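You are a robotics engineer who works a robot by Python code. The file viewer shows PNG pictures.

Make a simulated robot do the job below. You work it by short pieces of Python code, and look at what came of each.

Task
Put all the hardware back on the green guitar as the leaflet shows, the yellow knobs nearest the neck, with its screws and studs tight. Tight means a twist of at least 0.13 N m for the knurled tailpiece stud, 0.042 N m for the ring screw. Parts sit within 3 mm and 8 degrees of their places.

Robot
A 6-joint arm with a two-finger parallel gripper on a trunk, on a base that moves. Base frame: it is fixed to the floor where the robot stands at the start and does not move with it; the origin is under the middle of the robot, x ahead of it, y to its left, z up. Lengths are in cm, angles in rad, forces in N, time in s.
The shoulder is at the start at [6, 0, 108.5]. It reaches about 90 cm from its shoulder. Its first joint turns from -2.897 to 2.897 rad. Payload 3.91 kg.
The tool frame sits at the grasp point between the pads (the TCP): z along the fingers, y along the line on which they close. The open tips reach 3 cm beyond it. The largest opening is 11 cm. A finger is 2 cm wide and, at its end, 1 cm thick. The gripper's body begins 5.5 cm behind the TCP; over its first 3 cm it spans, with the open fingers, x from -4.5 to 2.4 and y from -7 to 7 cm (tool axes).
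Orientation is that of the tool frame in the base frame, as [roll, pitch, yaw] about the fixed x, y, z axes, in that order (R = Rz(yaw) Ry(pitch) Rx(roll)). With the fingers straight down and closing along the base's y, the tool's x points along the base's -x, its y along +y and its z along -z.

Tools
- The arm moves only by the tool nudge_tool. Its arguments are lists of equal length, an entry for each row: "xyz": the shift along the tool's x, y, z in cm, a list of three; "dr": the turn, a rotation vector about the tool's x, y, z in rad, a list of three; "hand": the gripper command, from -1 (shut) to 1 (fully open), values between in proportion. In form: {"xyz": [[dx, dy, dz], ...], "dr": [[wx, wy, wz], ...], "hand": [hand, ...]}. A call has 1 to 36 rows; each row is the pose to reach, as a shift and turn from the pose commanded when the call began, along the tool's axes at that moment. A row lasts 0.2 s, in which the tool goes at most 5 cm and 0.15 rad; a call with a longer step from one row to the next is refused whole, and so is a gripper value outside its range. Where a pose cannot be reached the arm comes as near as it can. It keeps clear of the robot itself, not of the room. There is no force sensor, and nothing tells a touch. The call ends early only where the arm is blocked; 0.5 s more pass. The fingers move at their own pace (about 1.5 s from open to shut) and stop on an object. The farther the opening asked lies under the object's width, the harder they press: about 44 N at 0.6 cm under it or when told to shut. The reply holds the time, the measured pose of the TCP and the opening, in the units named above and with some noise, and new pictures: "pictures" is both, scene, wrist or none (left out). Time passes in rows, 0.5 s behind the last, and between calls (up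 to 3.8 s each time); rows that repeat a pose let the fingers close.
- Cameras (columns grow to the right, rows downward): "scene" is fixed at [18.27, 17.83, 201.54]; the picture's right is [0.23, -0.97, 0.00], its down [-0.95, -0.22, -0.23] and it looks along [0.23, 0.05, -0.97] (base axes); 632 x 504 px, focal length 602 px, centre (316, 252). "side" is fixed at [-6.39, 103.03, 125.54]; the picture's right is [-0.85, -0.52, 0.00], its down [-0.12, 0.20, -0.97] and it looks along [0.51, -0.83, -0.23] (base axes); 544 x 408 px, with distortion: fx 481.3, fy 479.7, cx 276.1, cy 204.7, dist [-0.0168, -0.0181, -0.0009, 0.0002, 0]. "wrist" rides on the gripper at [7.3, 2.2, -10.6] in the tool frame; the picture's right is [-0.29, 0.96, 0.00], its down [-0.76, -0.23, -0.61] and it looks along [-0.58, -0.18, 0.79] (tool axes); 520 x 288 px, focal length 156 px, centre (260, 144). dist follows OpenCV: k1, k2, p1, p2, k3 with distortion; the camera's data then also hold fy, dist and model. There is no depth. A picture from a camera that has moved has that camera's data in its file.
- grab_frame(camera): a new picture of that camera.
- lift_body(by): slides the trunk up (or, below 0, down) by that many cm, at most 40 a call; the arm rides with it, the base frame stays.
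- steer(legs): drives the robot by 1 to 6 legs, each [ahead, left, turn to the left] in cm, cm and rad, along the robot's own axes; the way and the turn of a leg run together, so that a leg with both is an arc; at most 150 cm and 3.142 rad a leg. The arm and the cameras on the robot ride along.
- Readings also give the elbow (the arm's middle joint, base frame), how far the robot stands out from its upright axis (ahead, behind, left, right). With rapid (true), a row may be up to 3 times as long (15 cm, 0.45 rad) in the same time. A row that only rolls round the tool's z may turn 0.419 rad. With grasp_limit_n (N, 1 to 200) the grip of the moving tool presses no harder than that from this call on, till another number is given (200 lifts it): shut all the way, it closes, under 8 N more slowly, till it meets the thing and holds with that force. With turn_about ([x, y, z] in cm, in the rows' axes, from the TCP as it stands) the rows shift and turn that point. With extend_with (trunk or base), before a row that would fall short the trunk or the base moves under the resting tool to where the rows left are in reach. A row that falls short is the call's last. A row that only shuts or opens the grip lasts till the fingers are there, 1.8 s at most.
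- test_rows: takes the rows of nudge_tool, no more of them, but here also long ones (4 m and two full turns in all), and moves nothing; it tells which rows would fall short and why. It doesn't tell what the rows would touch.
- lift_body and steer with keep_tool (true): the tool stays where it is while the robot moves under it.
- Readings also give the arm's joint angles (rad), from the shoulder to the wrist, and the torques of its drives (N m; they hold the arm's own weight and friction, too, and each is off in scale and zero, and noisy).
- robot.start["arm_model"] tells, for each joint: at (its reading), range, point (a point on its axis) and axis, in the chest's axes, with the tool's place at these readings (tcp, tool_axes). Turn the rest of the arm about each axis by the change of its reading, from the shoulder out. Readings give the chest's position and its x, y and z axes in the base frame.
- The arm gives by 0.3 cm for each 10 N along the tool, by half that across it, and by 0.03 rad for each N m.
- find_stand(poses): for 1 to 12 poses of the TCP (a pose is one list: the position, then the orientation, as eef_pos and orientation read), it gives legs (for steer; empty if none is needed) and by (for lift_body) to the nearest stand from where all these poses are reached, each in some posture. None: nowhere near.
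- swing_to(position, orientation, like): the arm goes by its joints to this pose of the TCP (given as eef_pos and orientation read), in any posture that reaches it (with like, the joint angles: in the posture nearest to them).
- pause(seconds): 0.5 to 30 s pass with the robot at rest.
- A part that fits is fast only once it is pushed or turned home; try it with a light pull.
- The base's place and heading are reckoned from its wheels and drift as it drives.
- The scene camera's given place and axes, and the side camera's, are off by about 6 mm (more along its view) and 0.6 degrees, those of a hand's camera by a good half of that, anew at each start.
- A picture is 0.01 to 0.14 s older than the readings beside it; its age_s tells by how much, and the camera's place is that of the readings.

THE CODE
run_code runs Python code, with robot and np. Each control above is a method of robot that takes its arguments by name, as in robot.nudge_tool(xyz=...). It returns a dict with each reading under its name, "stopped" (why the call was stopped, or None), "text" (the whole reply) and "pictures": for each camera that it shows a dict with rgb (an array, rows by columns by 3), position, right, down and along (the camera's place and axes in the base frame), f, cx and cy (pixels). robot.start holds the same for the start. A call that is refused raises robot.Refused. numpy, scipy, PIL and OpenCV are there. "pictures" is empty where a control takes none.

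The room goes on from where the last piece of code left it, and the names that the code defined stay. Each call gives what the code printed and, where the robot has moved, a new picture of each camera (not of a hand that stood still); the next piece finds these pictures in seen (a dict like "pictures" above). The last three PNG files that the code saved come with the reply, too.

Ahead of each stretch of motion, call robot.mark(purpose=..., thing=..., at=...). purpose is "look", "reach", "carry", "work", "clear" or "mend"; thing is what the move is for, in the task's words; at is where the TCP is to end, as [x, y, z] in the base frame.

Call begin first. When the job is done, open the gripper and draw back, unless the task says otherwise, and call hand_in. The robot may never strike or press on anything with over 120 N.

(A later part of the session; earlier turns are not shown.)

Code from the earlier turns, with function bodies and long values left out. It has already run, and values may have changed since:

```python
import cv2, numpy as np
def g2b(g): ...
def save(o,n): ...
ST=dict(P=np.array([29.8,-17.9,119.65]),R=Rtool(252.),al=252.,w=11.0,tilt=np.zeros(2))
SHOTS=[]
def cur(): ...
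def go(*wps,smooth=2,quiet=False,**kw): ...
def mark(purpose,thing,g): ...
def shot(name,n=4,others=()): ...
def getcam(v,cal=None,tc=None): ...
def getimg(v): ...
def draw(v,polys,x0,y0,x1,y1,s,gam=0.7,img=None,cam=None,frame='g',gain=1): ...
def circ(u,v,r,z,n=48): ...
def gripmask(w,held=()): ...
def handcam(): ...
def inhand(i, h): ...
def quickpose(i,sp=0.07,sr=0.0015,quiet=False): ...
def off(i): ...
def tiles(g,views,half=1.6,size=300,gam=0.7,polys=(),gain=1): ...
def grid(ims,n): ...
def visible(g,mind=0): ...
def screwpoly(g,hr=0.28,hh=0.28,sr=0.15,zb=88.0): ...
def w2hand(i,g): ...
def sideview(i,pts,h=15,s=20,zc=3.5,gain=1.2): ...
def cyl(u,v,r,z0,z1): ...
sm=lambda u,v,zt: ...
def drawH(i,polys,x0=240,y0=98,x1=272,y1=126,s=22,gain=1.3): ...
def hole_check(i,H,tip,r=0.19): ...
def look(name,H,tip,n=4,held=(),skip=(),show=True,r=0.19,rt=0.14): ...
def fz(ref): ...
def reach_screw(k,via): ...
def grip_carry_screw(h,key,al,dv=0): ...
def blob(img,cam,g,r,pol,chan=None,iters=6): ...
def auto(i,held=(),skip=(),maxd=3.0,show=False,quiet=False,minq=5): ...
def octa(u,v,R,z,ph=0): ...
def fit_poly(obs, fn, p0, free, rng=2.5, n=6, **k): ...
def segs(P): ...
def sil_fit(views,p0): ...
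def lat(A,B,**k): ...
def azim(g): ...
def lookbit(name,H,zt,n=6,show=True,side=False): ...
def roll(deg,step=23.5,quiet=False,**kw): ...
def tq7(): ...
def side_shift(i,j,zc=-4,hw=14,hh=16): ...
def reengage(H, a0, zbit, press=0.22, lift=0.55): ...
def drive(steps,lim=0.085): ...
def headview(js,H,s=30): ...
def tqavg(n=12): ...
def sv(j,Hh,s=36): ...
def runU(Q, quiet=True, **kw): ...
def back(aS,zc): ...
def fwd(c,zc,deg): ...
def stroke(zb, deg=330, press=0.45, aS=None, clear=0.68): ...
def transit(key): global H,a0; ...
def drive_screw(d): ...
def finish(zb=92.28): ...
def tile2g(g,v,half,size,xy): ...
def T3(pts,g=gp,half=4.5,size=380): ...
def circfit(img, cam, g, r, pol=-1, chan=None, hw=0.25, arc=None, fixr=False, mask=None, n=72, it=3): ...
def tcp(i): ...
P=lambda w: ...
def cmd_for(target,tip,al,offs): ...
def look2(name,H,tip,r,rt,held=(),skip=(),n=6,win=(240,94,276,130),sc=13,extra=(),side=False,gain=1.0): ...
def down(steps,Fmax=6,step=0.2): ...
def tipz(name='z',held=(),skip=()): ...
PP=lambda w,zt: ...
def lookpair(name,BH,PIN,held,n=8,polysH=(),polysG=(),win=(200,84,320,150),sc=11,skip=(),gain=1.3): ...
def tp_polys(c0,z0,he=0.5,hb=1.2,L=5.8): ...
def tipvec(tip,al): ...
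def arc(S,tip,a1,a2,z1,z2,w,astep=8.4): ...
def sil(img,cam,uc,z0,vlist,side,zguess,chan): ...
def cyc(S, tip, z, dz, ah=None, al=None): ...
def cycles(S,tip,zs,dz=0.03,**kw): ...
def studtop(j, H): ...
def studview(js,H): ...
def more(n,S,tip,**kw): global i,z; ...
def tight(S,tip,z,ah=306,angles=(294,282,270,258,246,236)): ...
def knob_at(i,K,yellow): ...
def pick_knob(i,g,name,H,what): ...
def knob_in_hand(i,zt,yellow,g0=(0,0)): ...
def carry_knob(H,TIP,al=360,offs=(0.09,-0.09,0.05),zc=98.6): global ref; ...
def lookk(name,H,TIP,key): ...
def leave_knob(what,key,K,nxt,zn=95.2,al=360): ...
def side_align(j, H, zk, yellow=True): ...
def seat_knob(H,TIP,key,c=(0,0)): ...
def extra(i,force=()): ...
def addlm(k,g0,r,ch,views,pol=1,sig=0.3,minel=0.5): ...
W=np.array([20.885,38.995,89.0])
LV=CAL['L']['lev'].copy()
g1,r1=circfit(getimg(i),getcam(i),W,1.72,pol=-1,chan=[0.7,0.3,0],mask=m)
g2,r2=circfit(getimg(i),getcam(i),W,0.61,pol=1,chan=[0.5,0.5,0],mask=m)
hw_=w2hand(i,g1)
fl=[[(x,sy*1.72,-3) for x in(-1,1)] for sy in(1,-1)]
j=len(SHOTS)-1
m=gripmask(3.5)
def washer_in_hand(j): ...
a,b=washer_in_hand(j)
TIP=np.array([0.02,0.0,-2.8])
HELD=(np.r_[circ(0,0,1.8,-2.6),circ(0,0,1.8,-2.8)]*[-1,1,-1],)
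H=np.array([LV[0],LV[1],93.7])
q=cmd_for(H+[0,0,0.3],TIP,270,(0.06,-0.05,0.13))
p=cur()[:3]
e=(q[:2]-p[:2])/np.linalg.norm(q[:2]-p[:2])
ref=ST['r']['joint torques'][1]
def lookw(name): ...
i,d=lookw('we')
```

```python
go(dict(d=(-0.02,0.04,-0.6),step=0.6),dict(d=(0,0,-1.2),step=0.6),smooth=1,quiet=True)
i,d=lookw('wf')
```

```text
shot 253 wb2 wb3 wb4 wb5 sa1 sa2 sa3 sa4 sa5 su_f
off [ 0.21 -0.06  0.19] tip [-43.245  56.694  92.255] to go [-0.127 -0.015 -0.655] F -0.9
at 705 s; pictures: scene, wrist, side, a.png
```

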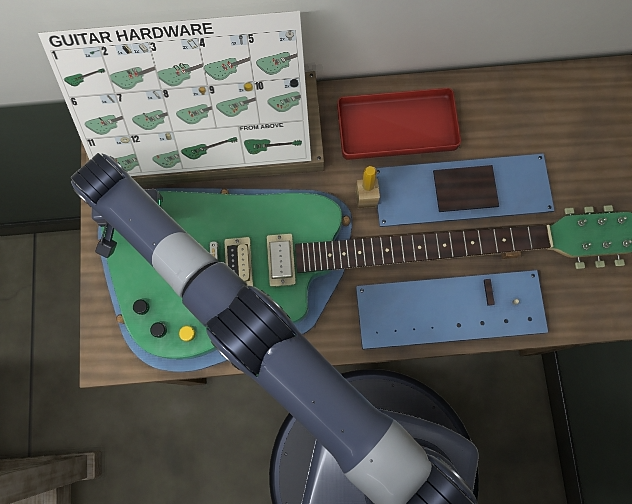

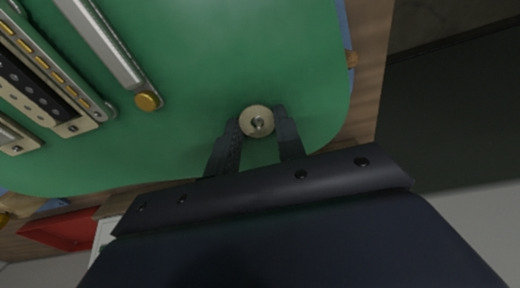

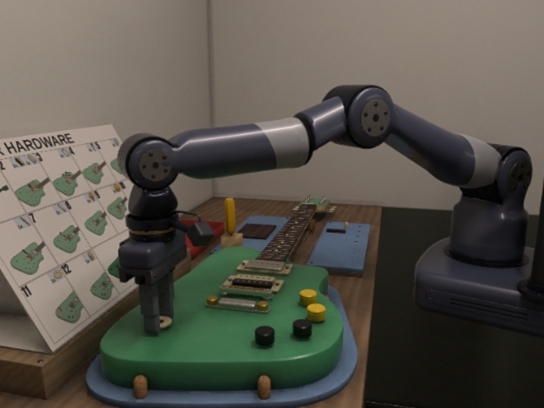

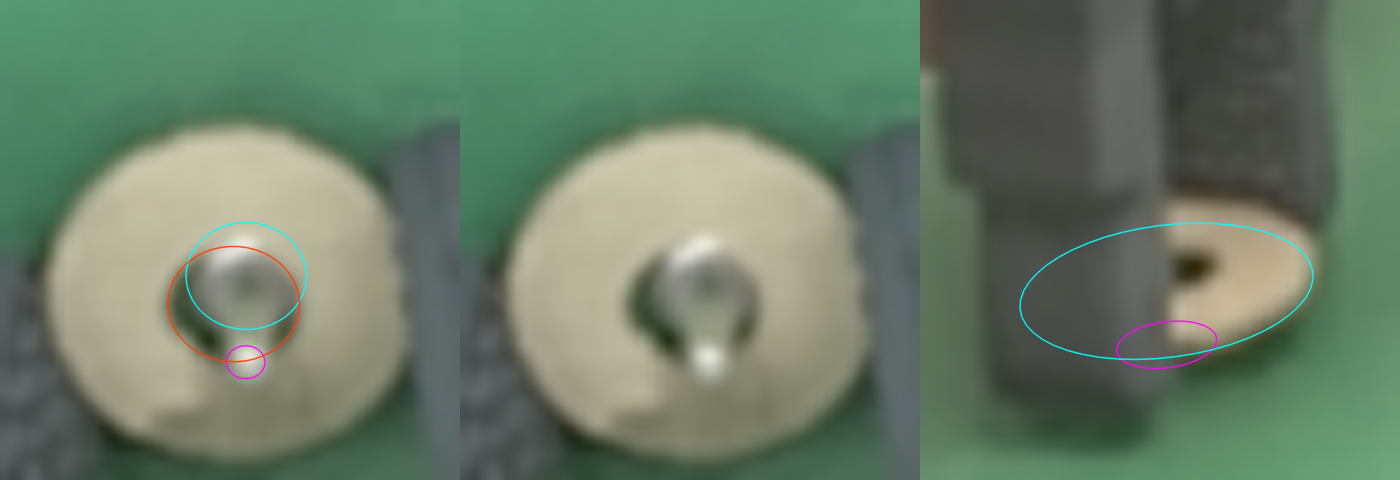

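```python
go(dict(d=(-0.1,-0.01,-0.05)),dict(d=(0,0,-0.15)),smooth=1,quiet=True)
i,d=lookw('wg')
```

```text
shot 254 wb3 wb4 wb5 sa1 sa2 sa3 sa4 sa5 su_f
off [ 0.09 -0.1   0.16] tip [-43.467  56.651  92.034] to go [ 0.096  0.029 -0.434] F -0.6
at 706 s; pictures: scene, wrist, side, a.png
```

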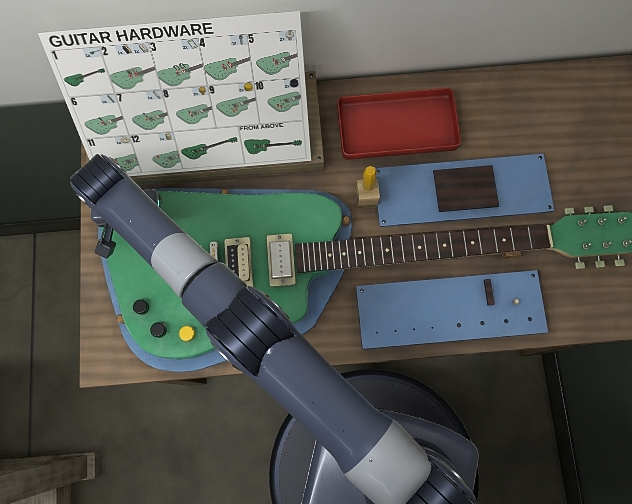

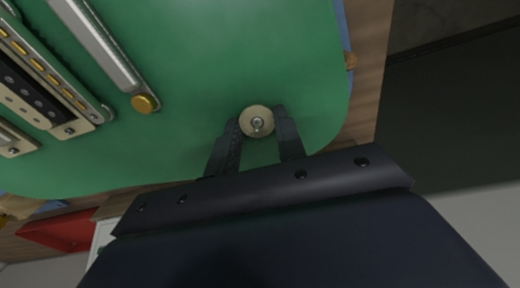

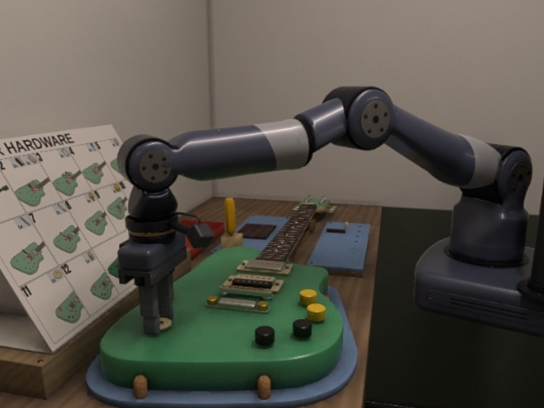

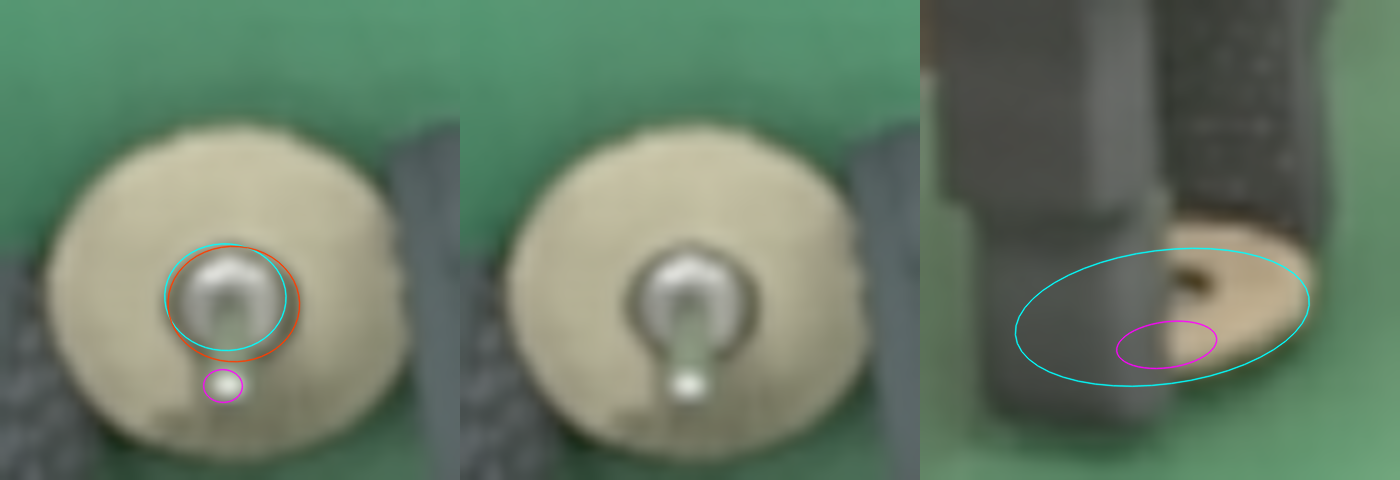

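```python
go(dict(d=(0.015,0.0,-0.24),step=0.12),smooth=1,quiet=True)
i,d=lookw('wh')
```

```text
shot 255 wb3 wb4 wb5 sa1 sa2 sa3 sa4 sa5 su_f
off [ 0.14 -0.07  0.16] tip [-43.402  56.683  91.789] to go [ 0.03  -0.004 -0.189] F -0.3
at 707 s; pictures: scene, wrist, side, a.png
```

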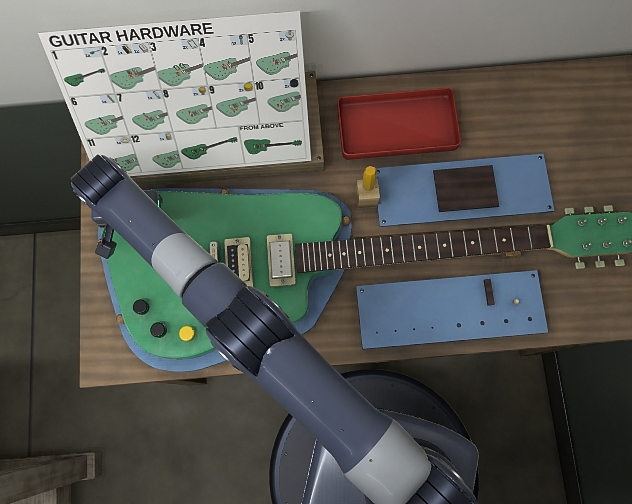

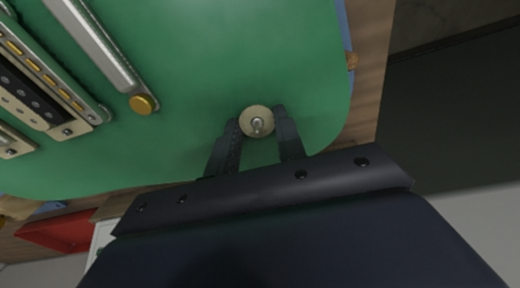

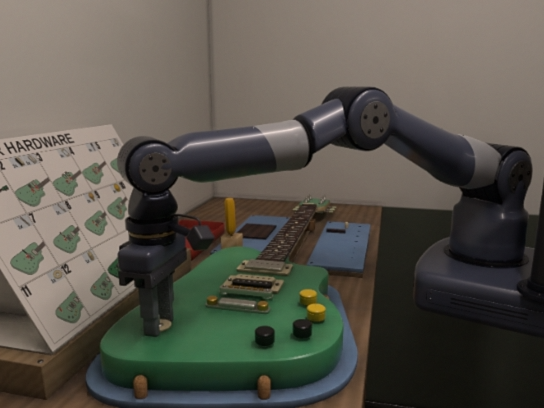

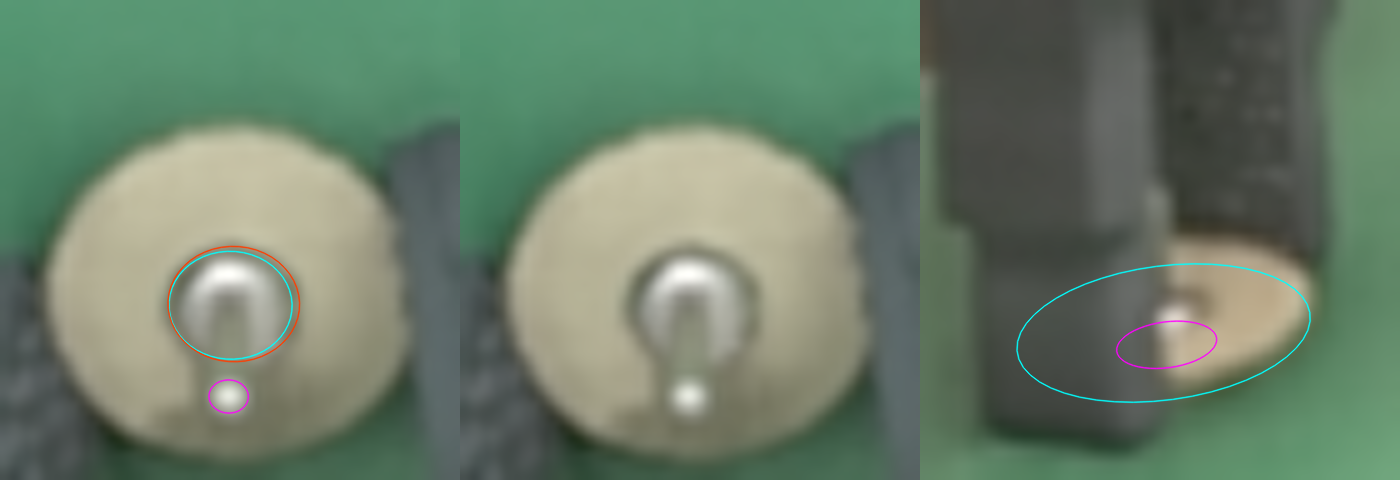

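```python
down([0.12],Fmax=3,step=0.12)
i,d=lookw('wi')
```

```text
cmd z 94.31 err [ 0.22 -0.19  0.31] rot [-2. -1.  1.] F 1.7 w 3.28 tq7 -0.01
shot 256 wb3 wb4 wb5 sa1 sa2 sa3 sa4 sa5 su_f
off [ 0.14 -0.07  0.28] tip [-43.398  56.684  91.792] to go [ 0.026 -0.004 -0.192] F 1.7
at 707 s; pictures: scene, wrist, side, a.png
```

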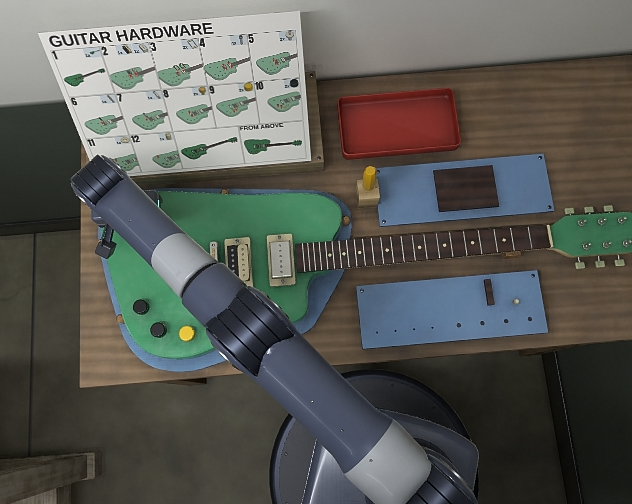

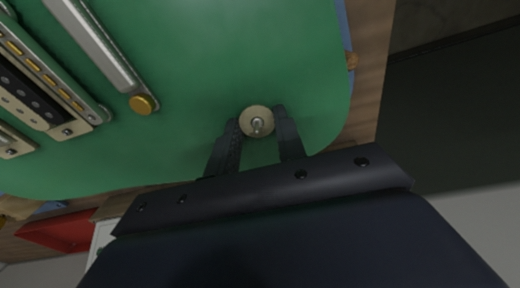

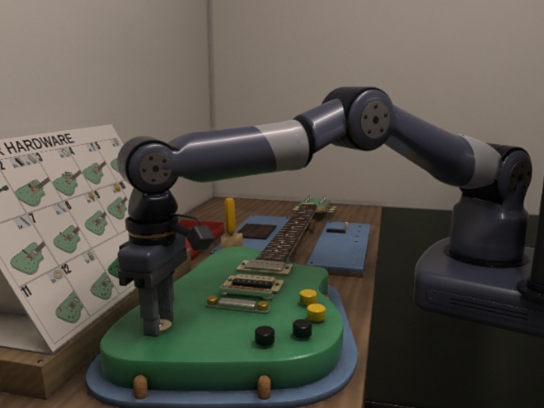

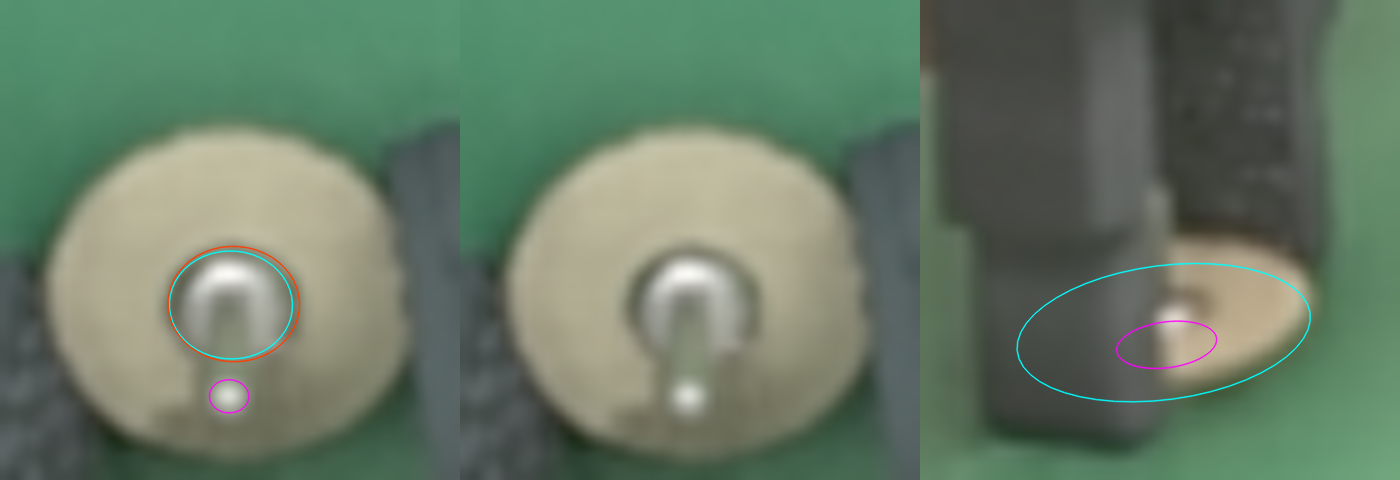

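```python
mark('clear','cream washer',[LV[0],LV[1],95.2])
go(dict(d=(0,0,0.14)),dict(w=4.0),dict(n=1),dict(d=(0,0,0.55)),smooth=1,quiet=True)
HELD=()
s=shot('wj',12,('side',));i=len(SHOTS)-1;auto(i);quickpose(i,quiet=True);print(off(i).round(2),inhand(i,[0,0,-3]).round(2))
m=gripmask(4.1)
for z in(91.8,92.0):
    g1,r1=circfit(getimg(i),getcam(i),[LV[0],LV[1],z],1.72,pol=-1,chan=[1,-0.3,0],mask=m);print(g1.round(3),round(r1,3),round(circfit.sg,3))
PL=[circ(LV[0],LV[1],1.72,91.8),circ(LV[0],LV[1],0.62,91.8),LV]
uv=getcam('D').proj(g2b(LV-[0,0,0.7])).astype(int)
im1=draw('D',[circ(LV[0],LV[1],1.7,91.6),circ(LV[0],LV[1],1.7,91.8)],uv[0]-20,uv[1]-20,uv[0]+20,uv[1]+20,12,img=s['side'],gain=1.4)
save(np.hstack(tiles(LV-[0,0,1.7],[i],2.4,480,polys=PL,gain=1.3)+tiles(LV-[0,0,1.7],[i],2.4,480,gain=1.3)+[im1]),'a.png')
```

```text
shot 257 wb2 wb3 wb4 wb5 lev sa1 sa2 sa3 sa4 sa5 su_f
[ 0.15 -0.09  0.12] [-43.38  56.64  92.12]
[-43.39   56.708  91.8  ] 1.728 0.015
[-43.424  56.606  92.   ] 1.704 0.014
at 709 s; pictures: scene, wrist, side, a.png
```

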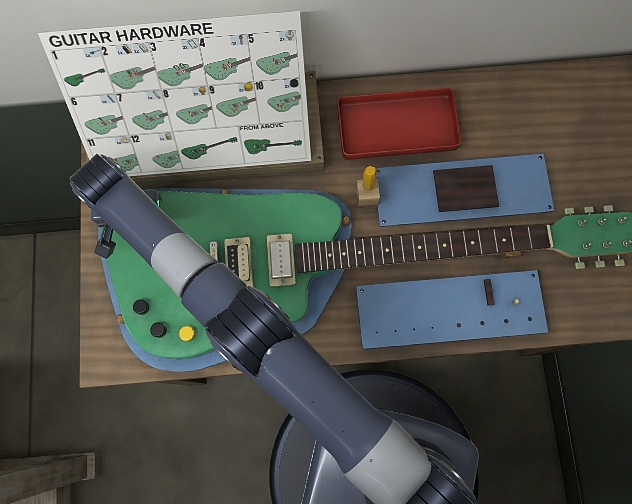

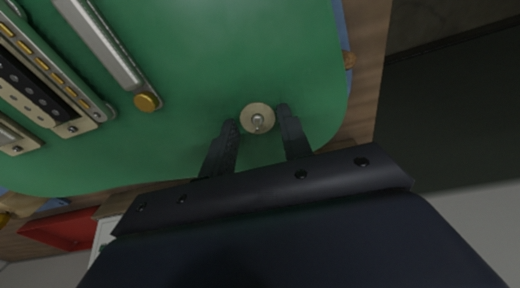

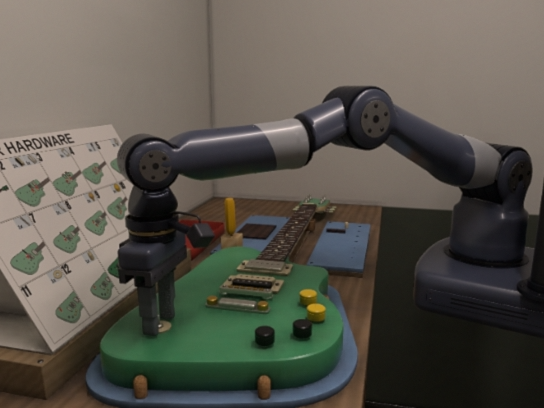

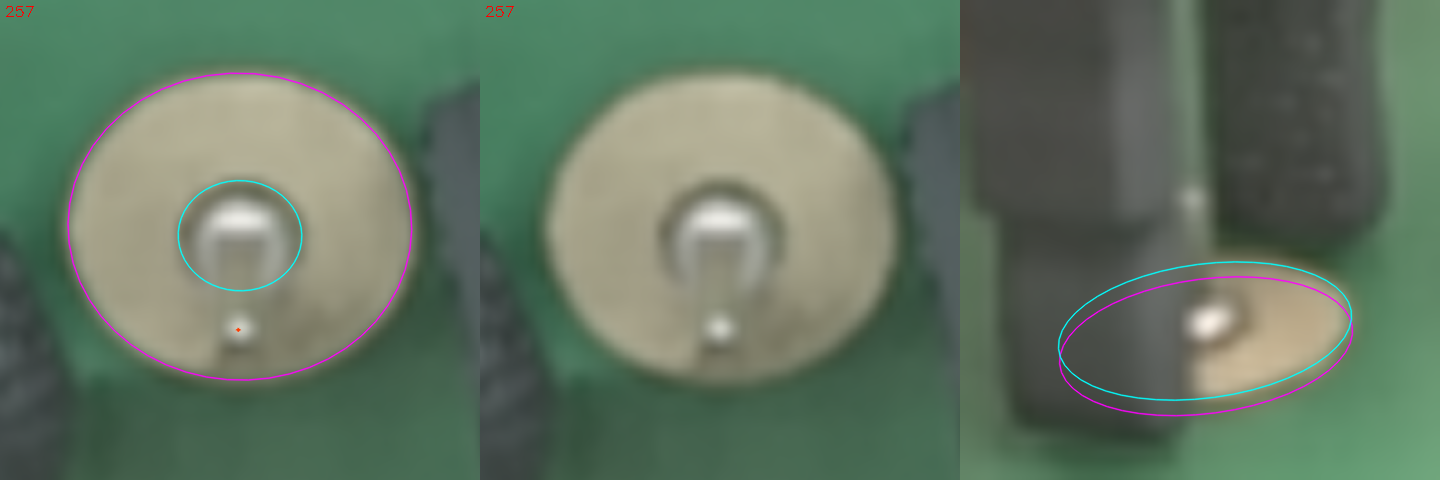

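```python
mark('work','cream washer',[LV[0],LV[1],94.7])
ref=ST['r']['joint torques'][1]
go(dict(w=2.1,n=2),dict(n=1),dict(d=(0,0.02,-0.6),step=0.2),smooth=1,quiet=True,grasp_limit_n=200)
print('F %.1f'%fz(ref),ST['r']['grip_width'])
s=shot('wk',12,('side',));i=len(SHOTS)-1;auto(i);quickpose(i,quiet=True);print(off(i).round(2),inhand(i,[0,0,-3]).round(2))
m=gripmask(2.2)
g1,r1=circfit(getimg(i),getcam(i),[LV[0],LV[1],91.8],1.72,pol=-1,chan=[1,-0.3,0],mask=m);print(g1.round(3),round(r1,3),round(circfit.sg,3))
im1=draw('D',[circ(LV[0],LV[1],1.7,91.6),circ(LV[0],LV[1],1.7,91.8)],uv[0]-20,uv[1]-20,uv[0]+20,uv[1]+20,12,img=s['side'],gain=1.4)
save(np.hstack(tiles(LV-[0,0,1.7],[i],2.4,480,polys=PL,gain=1.3)+tiles(LV-[0,0,1.7],[i],2.4,480,gain=1.3)+[im1]),'a.png')
```

```text
F 3.1 2.13
shot 258 wb3 wb4 wb5 sa1 sa2 sa3 sa4 sa5 su_f
[ 0.19 -0.03  0.39] [-43.35  56.72  91.79]
[-43.349  56.683  91.8  ] 1.726 0.015
at 711 s; pictures: scene, wrist, side, a.png
```

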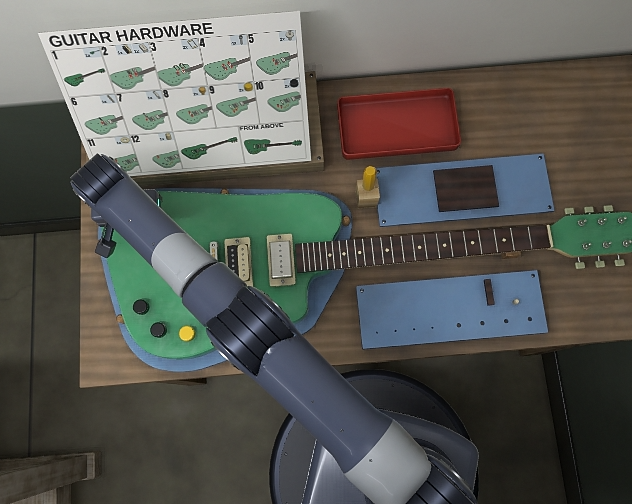

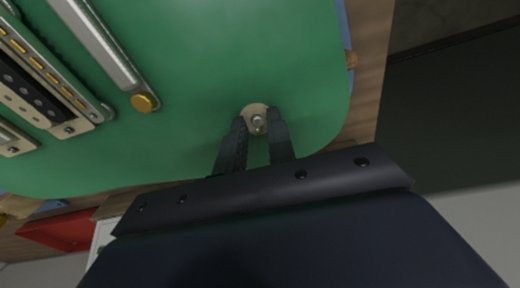

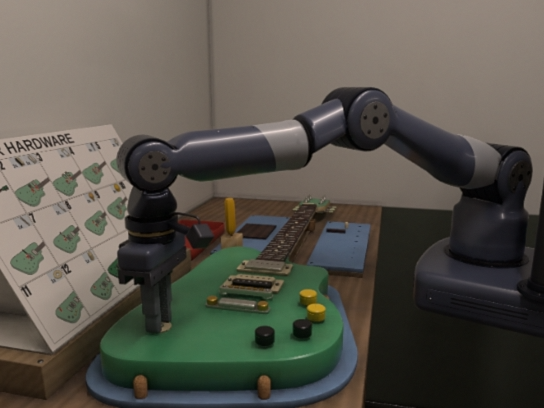

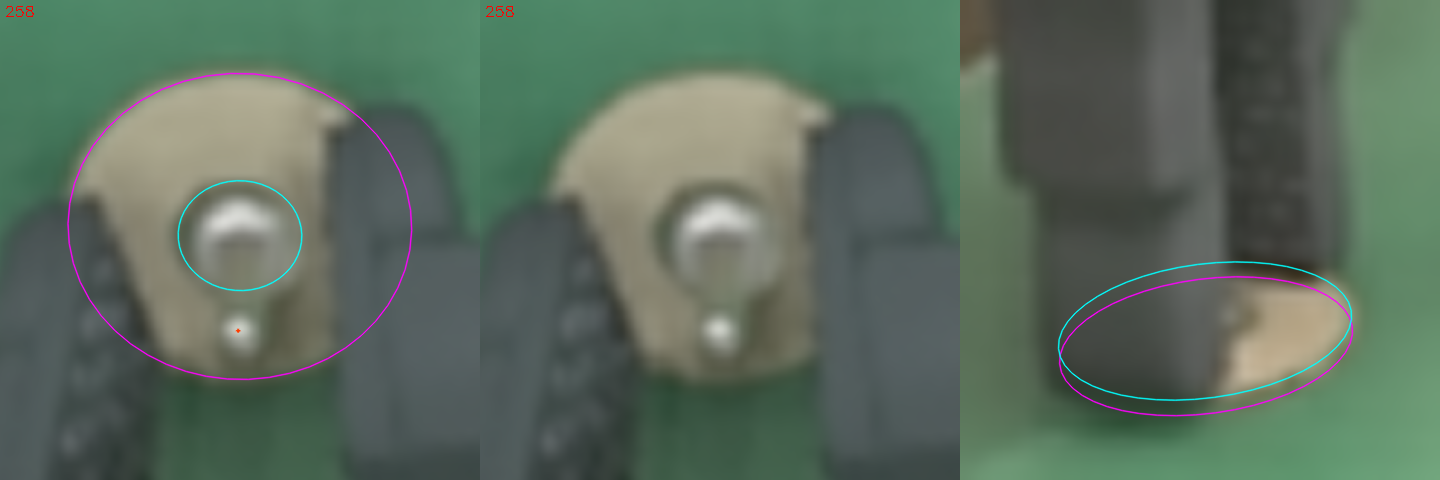

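```python
vs=[248,249,250,251,175,174,176,151,150,168]
X=np.array([25.55,36.9,89.8])
t=tiles(X-[0,0,0.9],vs+[159,'D'],1.6,380,gain=1.4)
save(np.vstack([np.hstack(t[:4]),np.hstack(t[4:8]),np.hstack(t[8:])]),'a.png')
```

```text
at 711 s; pictures: a.png
```

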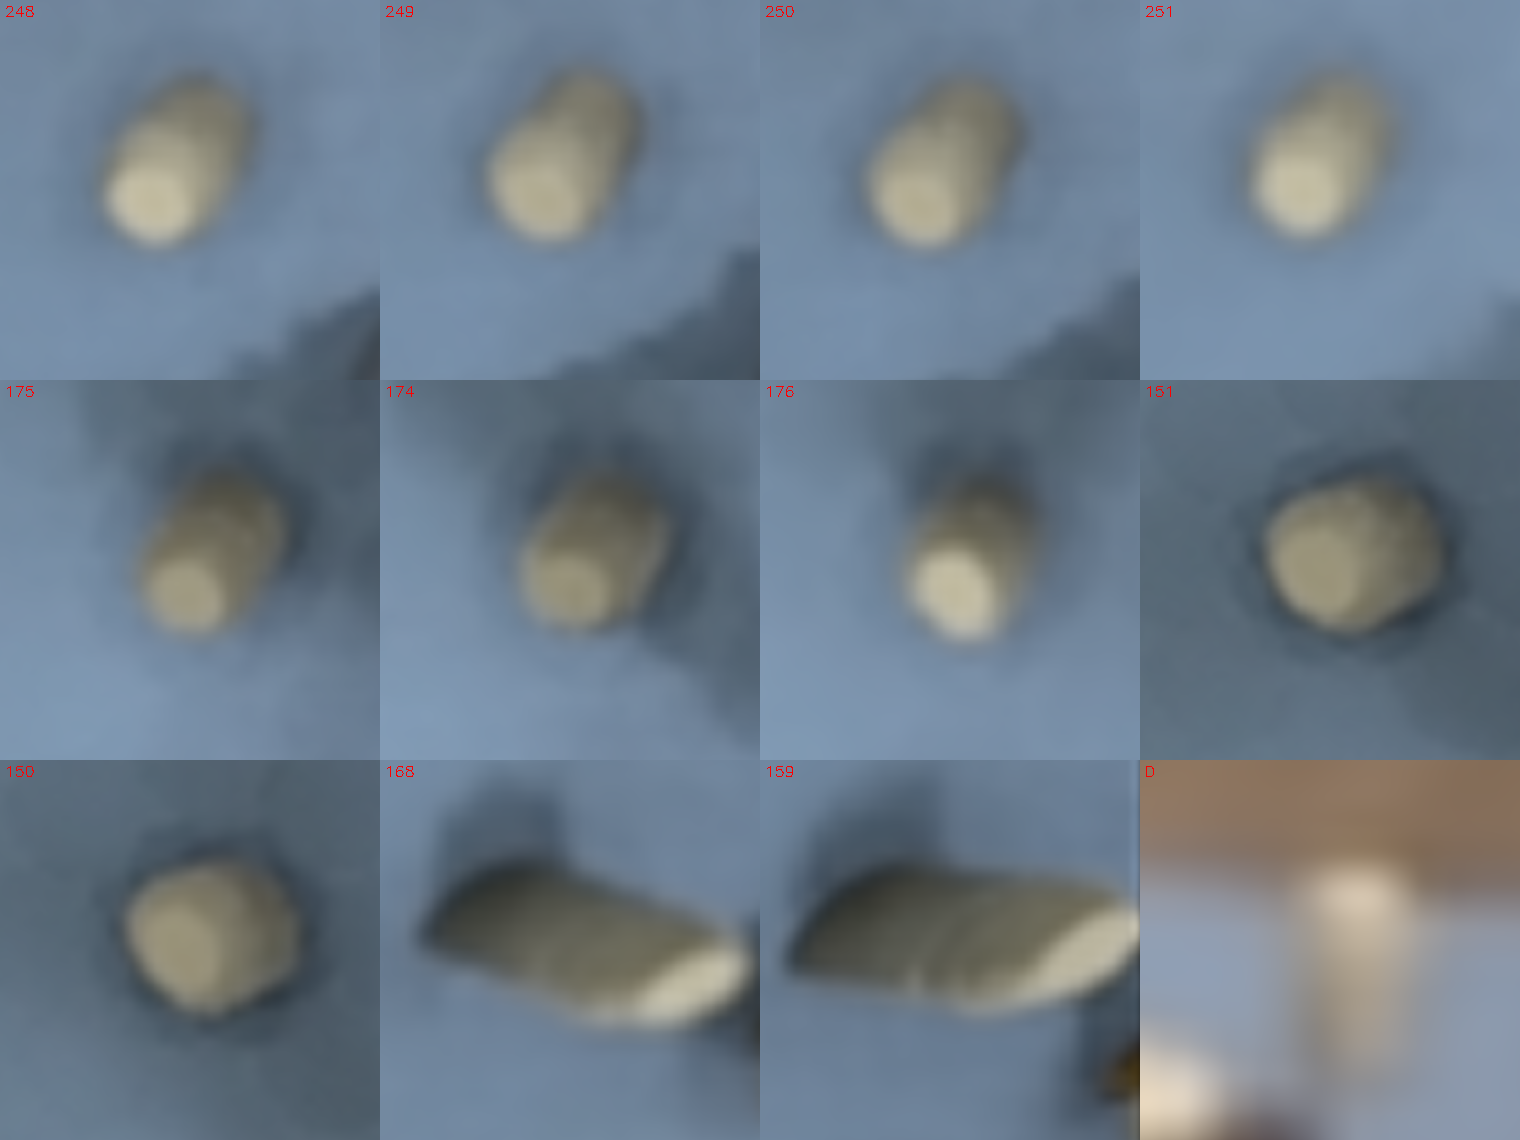

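```python
g0=X-[0,0,0.9]
Tp=T3([(248,(153,203)),(175,(187,216)),(174,(192,214)),(176,(196,217)),(151,(172,186)),(150,(178,190)),(168,(313,222)),(159,(330,191))],g=g0,half=1.6,size=380)
PL=[circ(Tp[0],Tp[1],0.33,Tp[2]),circ(Tp[0],Tp[1],0.45,87.98),circ(Tp[0],Tp[1],0.5,89.3),circ(Tp[0],Tp[1],0.45,88.8)]
t=tiles(g0,vs+[159,'D'],1.6,380,gain=1.4,polys=PL)
save(np.vstack([np.hstack(t[:4]),np.hstack(t[4:8]),np.hstack(t[8:])]),'a.png')
```

```text
[25.564 36.701 89.606] [[-0.1, 0.3], [0.2, 0.1], [-0.1, -0.0], [-0.2, -0.6], [0.5, 1.1], [0.1, 0.3], [0.3, -0.3], [-0.1, 0.2]]
at 711 s; pictures: a.png
```

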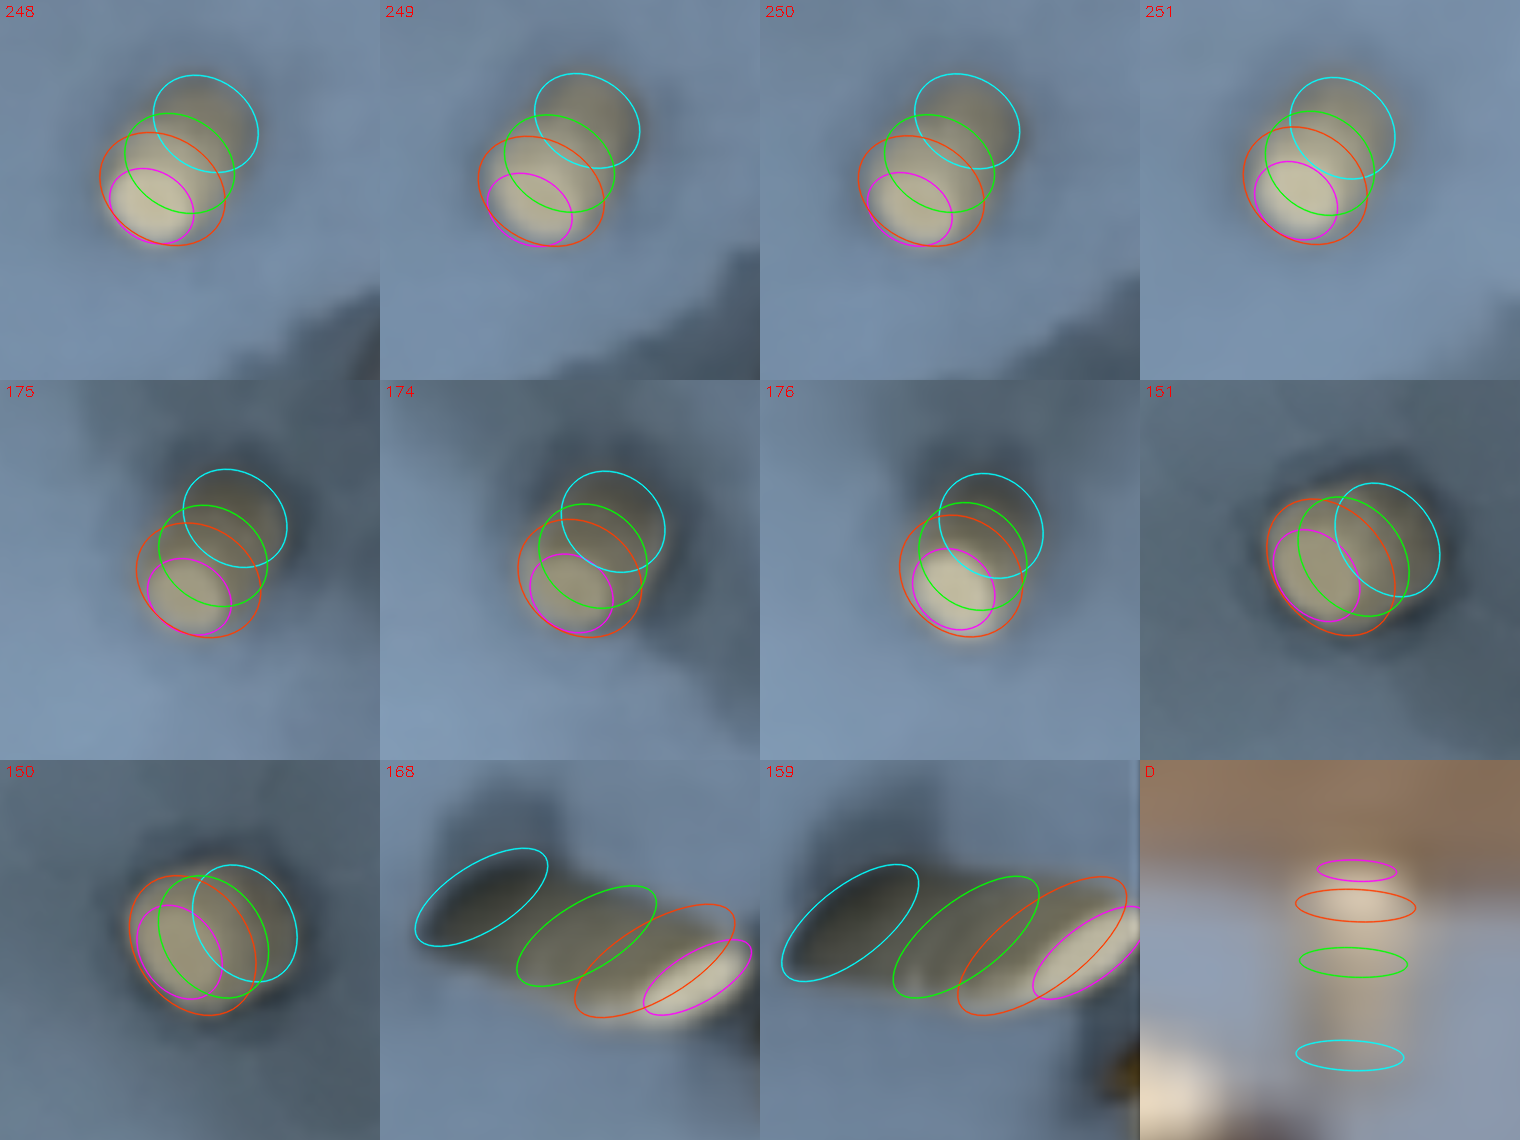

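```python
q=cur();mark('clear','cream washer',[q[0],q[1],98.2])
go(dict(d=(0,0,0.6),step=0.6),dict(z=98.2,step=1.6),smooth=1,quiet=True)
s=shot('wz',12,('side',));jp=len(SHOTS)-1;auto(jp);quickpose(jp,quiet=True)
g1,r1=circfit(getimg(jp),getcam(jp),[LV[0],LV[1],91.8],1.72,pol=-1,chan=[1,-0.3,0],mask=gripmask(2.2));print('washer',g1.round(3),round(r1,3),round(circfit.sg,3))
mark('reach','cream switch tip',[Tp[0],Tp[1],91.35]);e=(Tp[:2]-q[:2])/np.linalg.norm(Tp[:2]-q[:2])
go(dict(p=np.r_[q[:2]+3*e,98.9]),dict(p=np.r_[Tp[:2]-4.5*e,98.0]),dict(p=(Tp[0]-0.08,Tp[1]+0.03,94.6),n=2),dict(z=93.0,n=1))
s=shot('ta',12,('side','scene'));i=len(SHOTS)-1;auto(i);quickpose(i,quiet=True)
print('tips',inhand(i,[0,0,-3]).round(3),'off',off(i).round(2))
def tipPL(c,z0): return [circ(c[0],c[1],0.33,z0+1.62),circ(c[0],c[1],0.45,z0),circ(c[0],c[1],0.5,z0+1.27)]
im1=draw('D',[circ(LV[0],LV[1],1.7,91.6),circ(LV[0],LV[1],1.7,91.8)],uv[0]-20,uv[1]-20,uv[0]+20,uv[1]+20,12,img=SHOTS[jp]['side'],gain=1.4)
save(np.hstack(tiles(Tp-[0,0,0.8],[i],1.8,480,polys=tipPL(Tp,87.98),gain=1.5)+tiles(Tp-[0,0,0.8],[i],1.8,480,gain=1.5)+[im1]),'a.png')
```

```text
shot 259 np3 np4 np5 wb0 wb1 wb2 wb3 wb4 wb5 lev sa0 sa1 sa2 sa3 sa4 sa5 su_f
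washer [-43.323  56.667  91.8  ] 1.727 0.014
t716.8 g [25.66 36.72 93.27] err [ 0.18 -0.01  0.27] rot [-4. -2.  1.] al 270.0 w 2.10 tq [0.81, -14.41, -0.39, -3.94, 0.06, -0.03, 0.05] ch 108.23 
shot 260 d4
tips [25.617 36.734 90.11 ] off [0.13 0.02 0.11]
at 717 s; pictures: scene, wrist, side, a.png
```

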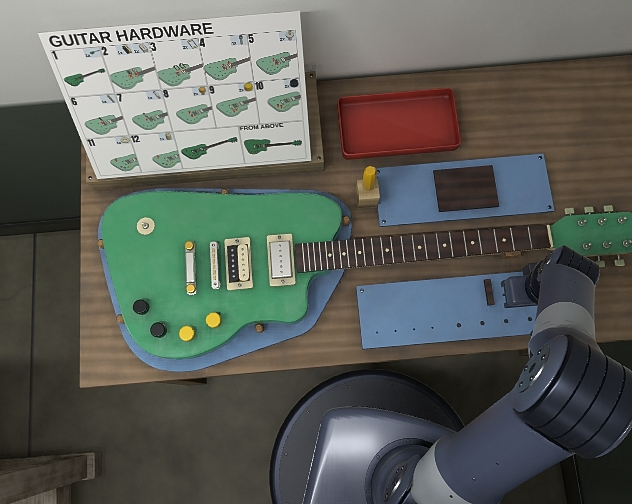

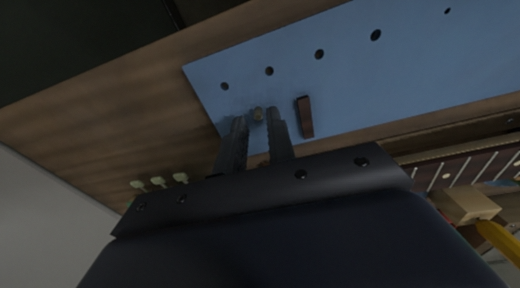

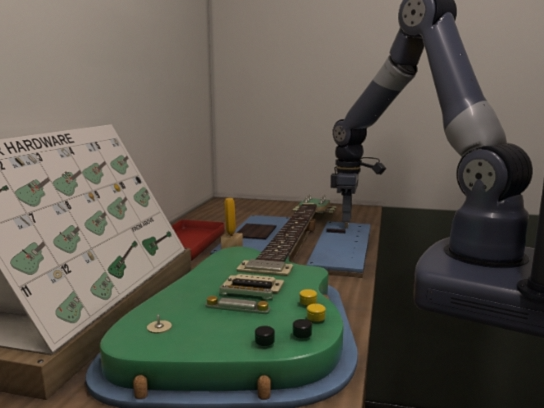

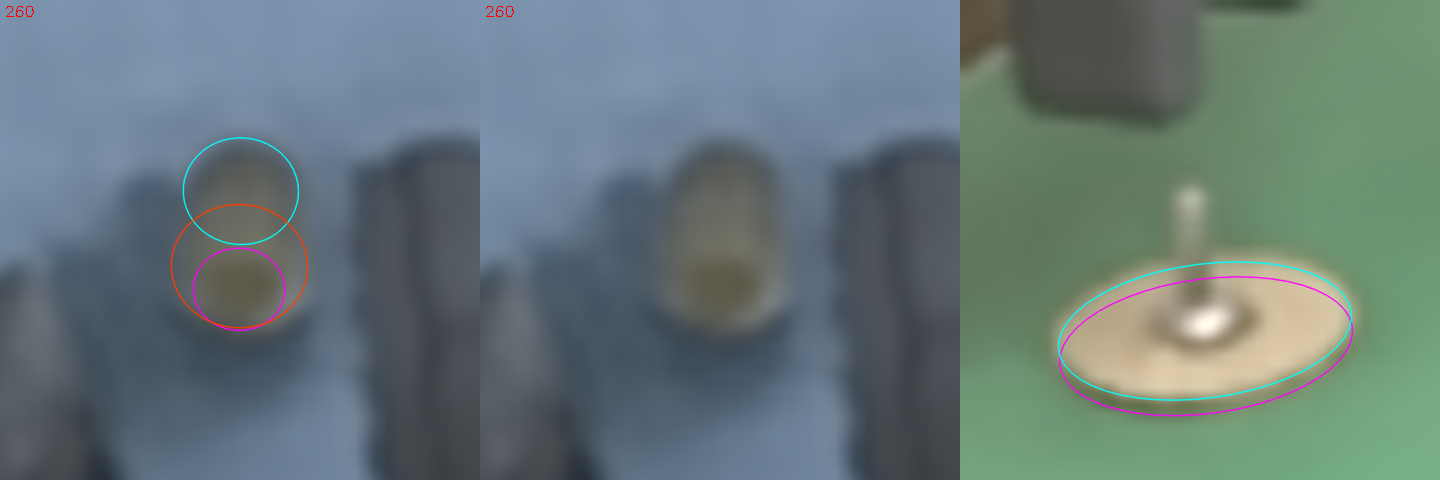

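```python
go(dict(d=(-0.04,-0.02,-0.9),step=0.9),dict(d=(0,0,-0.82),step=0.45),smooth=1)
s=shot('tb',16,('side',));i=len(SHOTS)-1;auto(i);quickpose(i,quiet=True)
print('tips',inhand(i,[0,0,-3]).round(3),'off',off(i).round(2))
hb=w2hand(i,[Tp[0],Tp[1],87.98]);print(hb)
WT=(240,100,276,140)
def tipfit(i,zb,g0=(0,0),m=None):
    ch=[1,0,-1]
    b,rb=circfit(getimg(i),handcam(),[*g0,zb],0.44,pol=-1,chan=ch,fixr=True,arc=(125,265),mask=m,hw=0.3);sb=circfit.sg
    t,rt=circfit(getimg(i),handcam(),[*g0,zb+1.27],0.5,pol=-1,chan=ch,fixr=True,arc=(-110,110),mask=m,hw=0.3)
    print('bottom',b.round(3),round(sb,3),'bulge',t.round(3),round(circfit.sg,3));return b,t
b,t=tipfit(i,hb[2])
save(np.hstack([drawH(i,tipPL([0,0],hb[2]),*WT,14,gain=1.8),drawH(i,[circ(*b[:2],0.44,b[2]),circ(*t[:2],0.5,t[2])],*WT,14,gain=1.8),drawH(i,[],*WT,14,gain=1.8)]),'a.png')
```

```text
t717.9 g [25.54 36.69 91.35] err [ 0.09 -0.02  0.07] rot [-4. -2.  1.] al 270.0 w 2.10 tq [0.75, -14.56, -0.47, -3.54, 0.06, -0.01, 0.06] ch 108.23 
shot 261 
tips [25.54  36.732 88.311] off [0.09 0.03 0.03]
[-0.0298 -0.0236 -3.3307]
bottom [-0.004 -0.073 -3.331] 0.015 bulge [-0.033 -0.129 -2.061] 0.082
at 718 s; pictures: scene, wrist, side, a.png
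```

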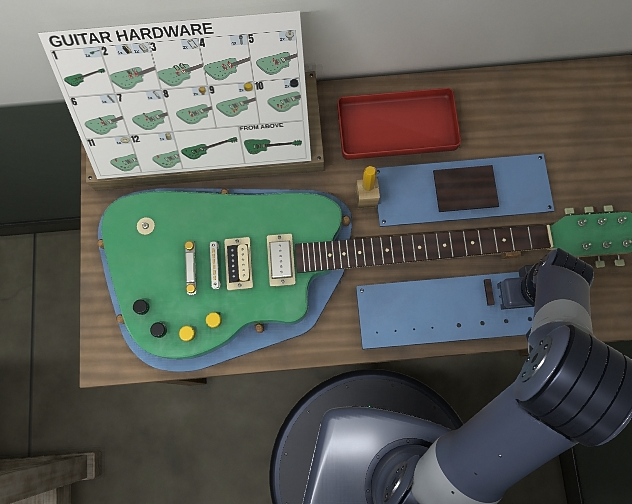

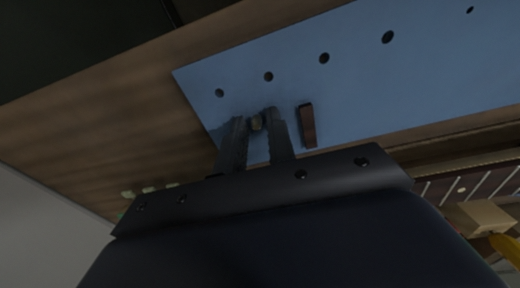

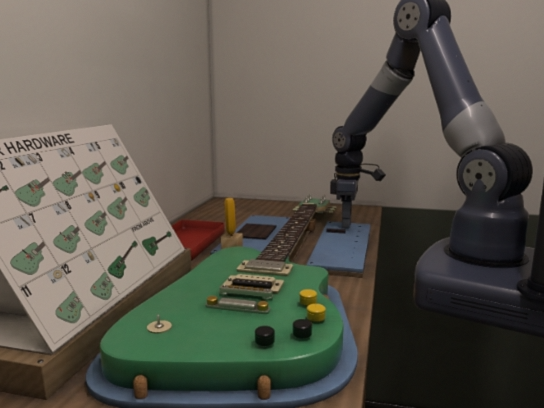

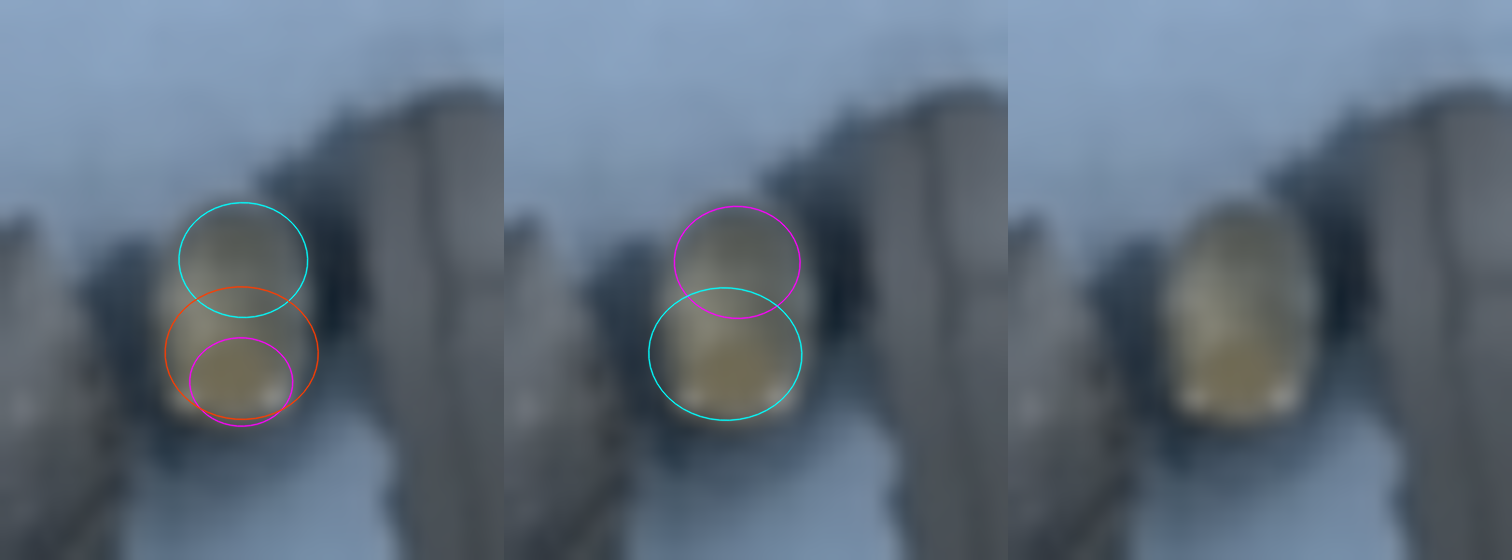

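```python
go(dict(d=(0.03,0,0.0)),dict(w=0),smooth=1,grasp_limit_n=7)
s=shot('tc',16,('side',));i=len(SHOTS)-1;auto(i);quickpose(i,quiet=True)
print('tips',inhand(i,[0,0,-3]).round(3),'off',off(i).round(2))
hb=w2hand(i,[Tp[0],Tp[1],87.98]);print(hb)
b,t=tipfit(i,hb[2])
save(np.hstack([drawH(i,tipPL([0,0],hb[2]),*WT,14,gain=1.8),drawH(i,[circ(*b[:2],0.44,b[2]),circ(*t[:2],0.5,t[2])],*WT,14,gain=1.8),drawH(i,[],*WT,14,gain=1.8)]),'a.png')
```

```text
t719.4 g [25.54 36.69 91.39] err [ 0.06 -0.02  0.11] rot [-2. -2.  1.] al 270.0 w 0.85 tq [1.05, -13.93, -0.41, -3.37, 0.03, 0.07, 0.0] ch 108.24 
shot 262 
tips [25.554 36.752 88.339] off [0.07 0.04 0.06]
[-0.0504 -0.0099 -3.3594]
bottom [-0.071  0.039 -3.359] 0.012 bulge [-0.314 -0.075 -2.089] 0.232
at 719 s; pictures: scene, wrist, side, a.png
```

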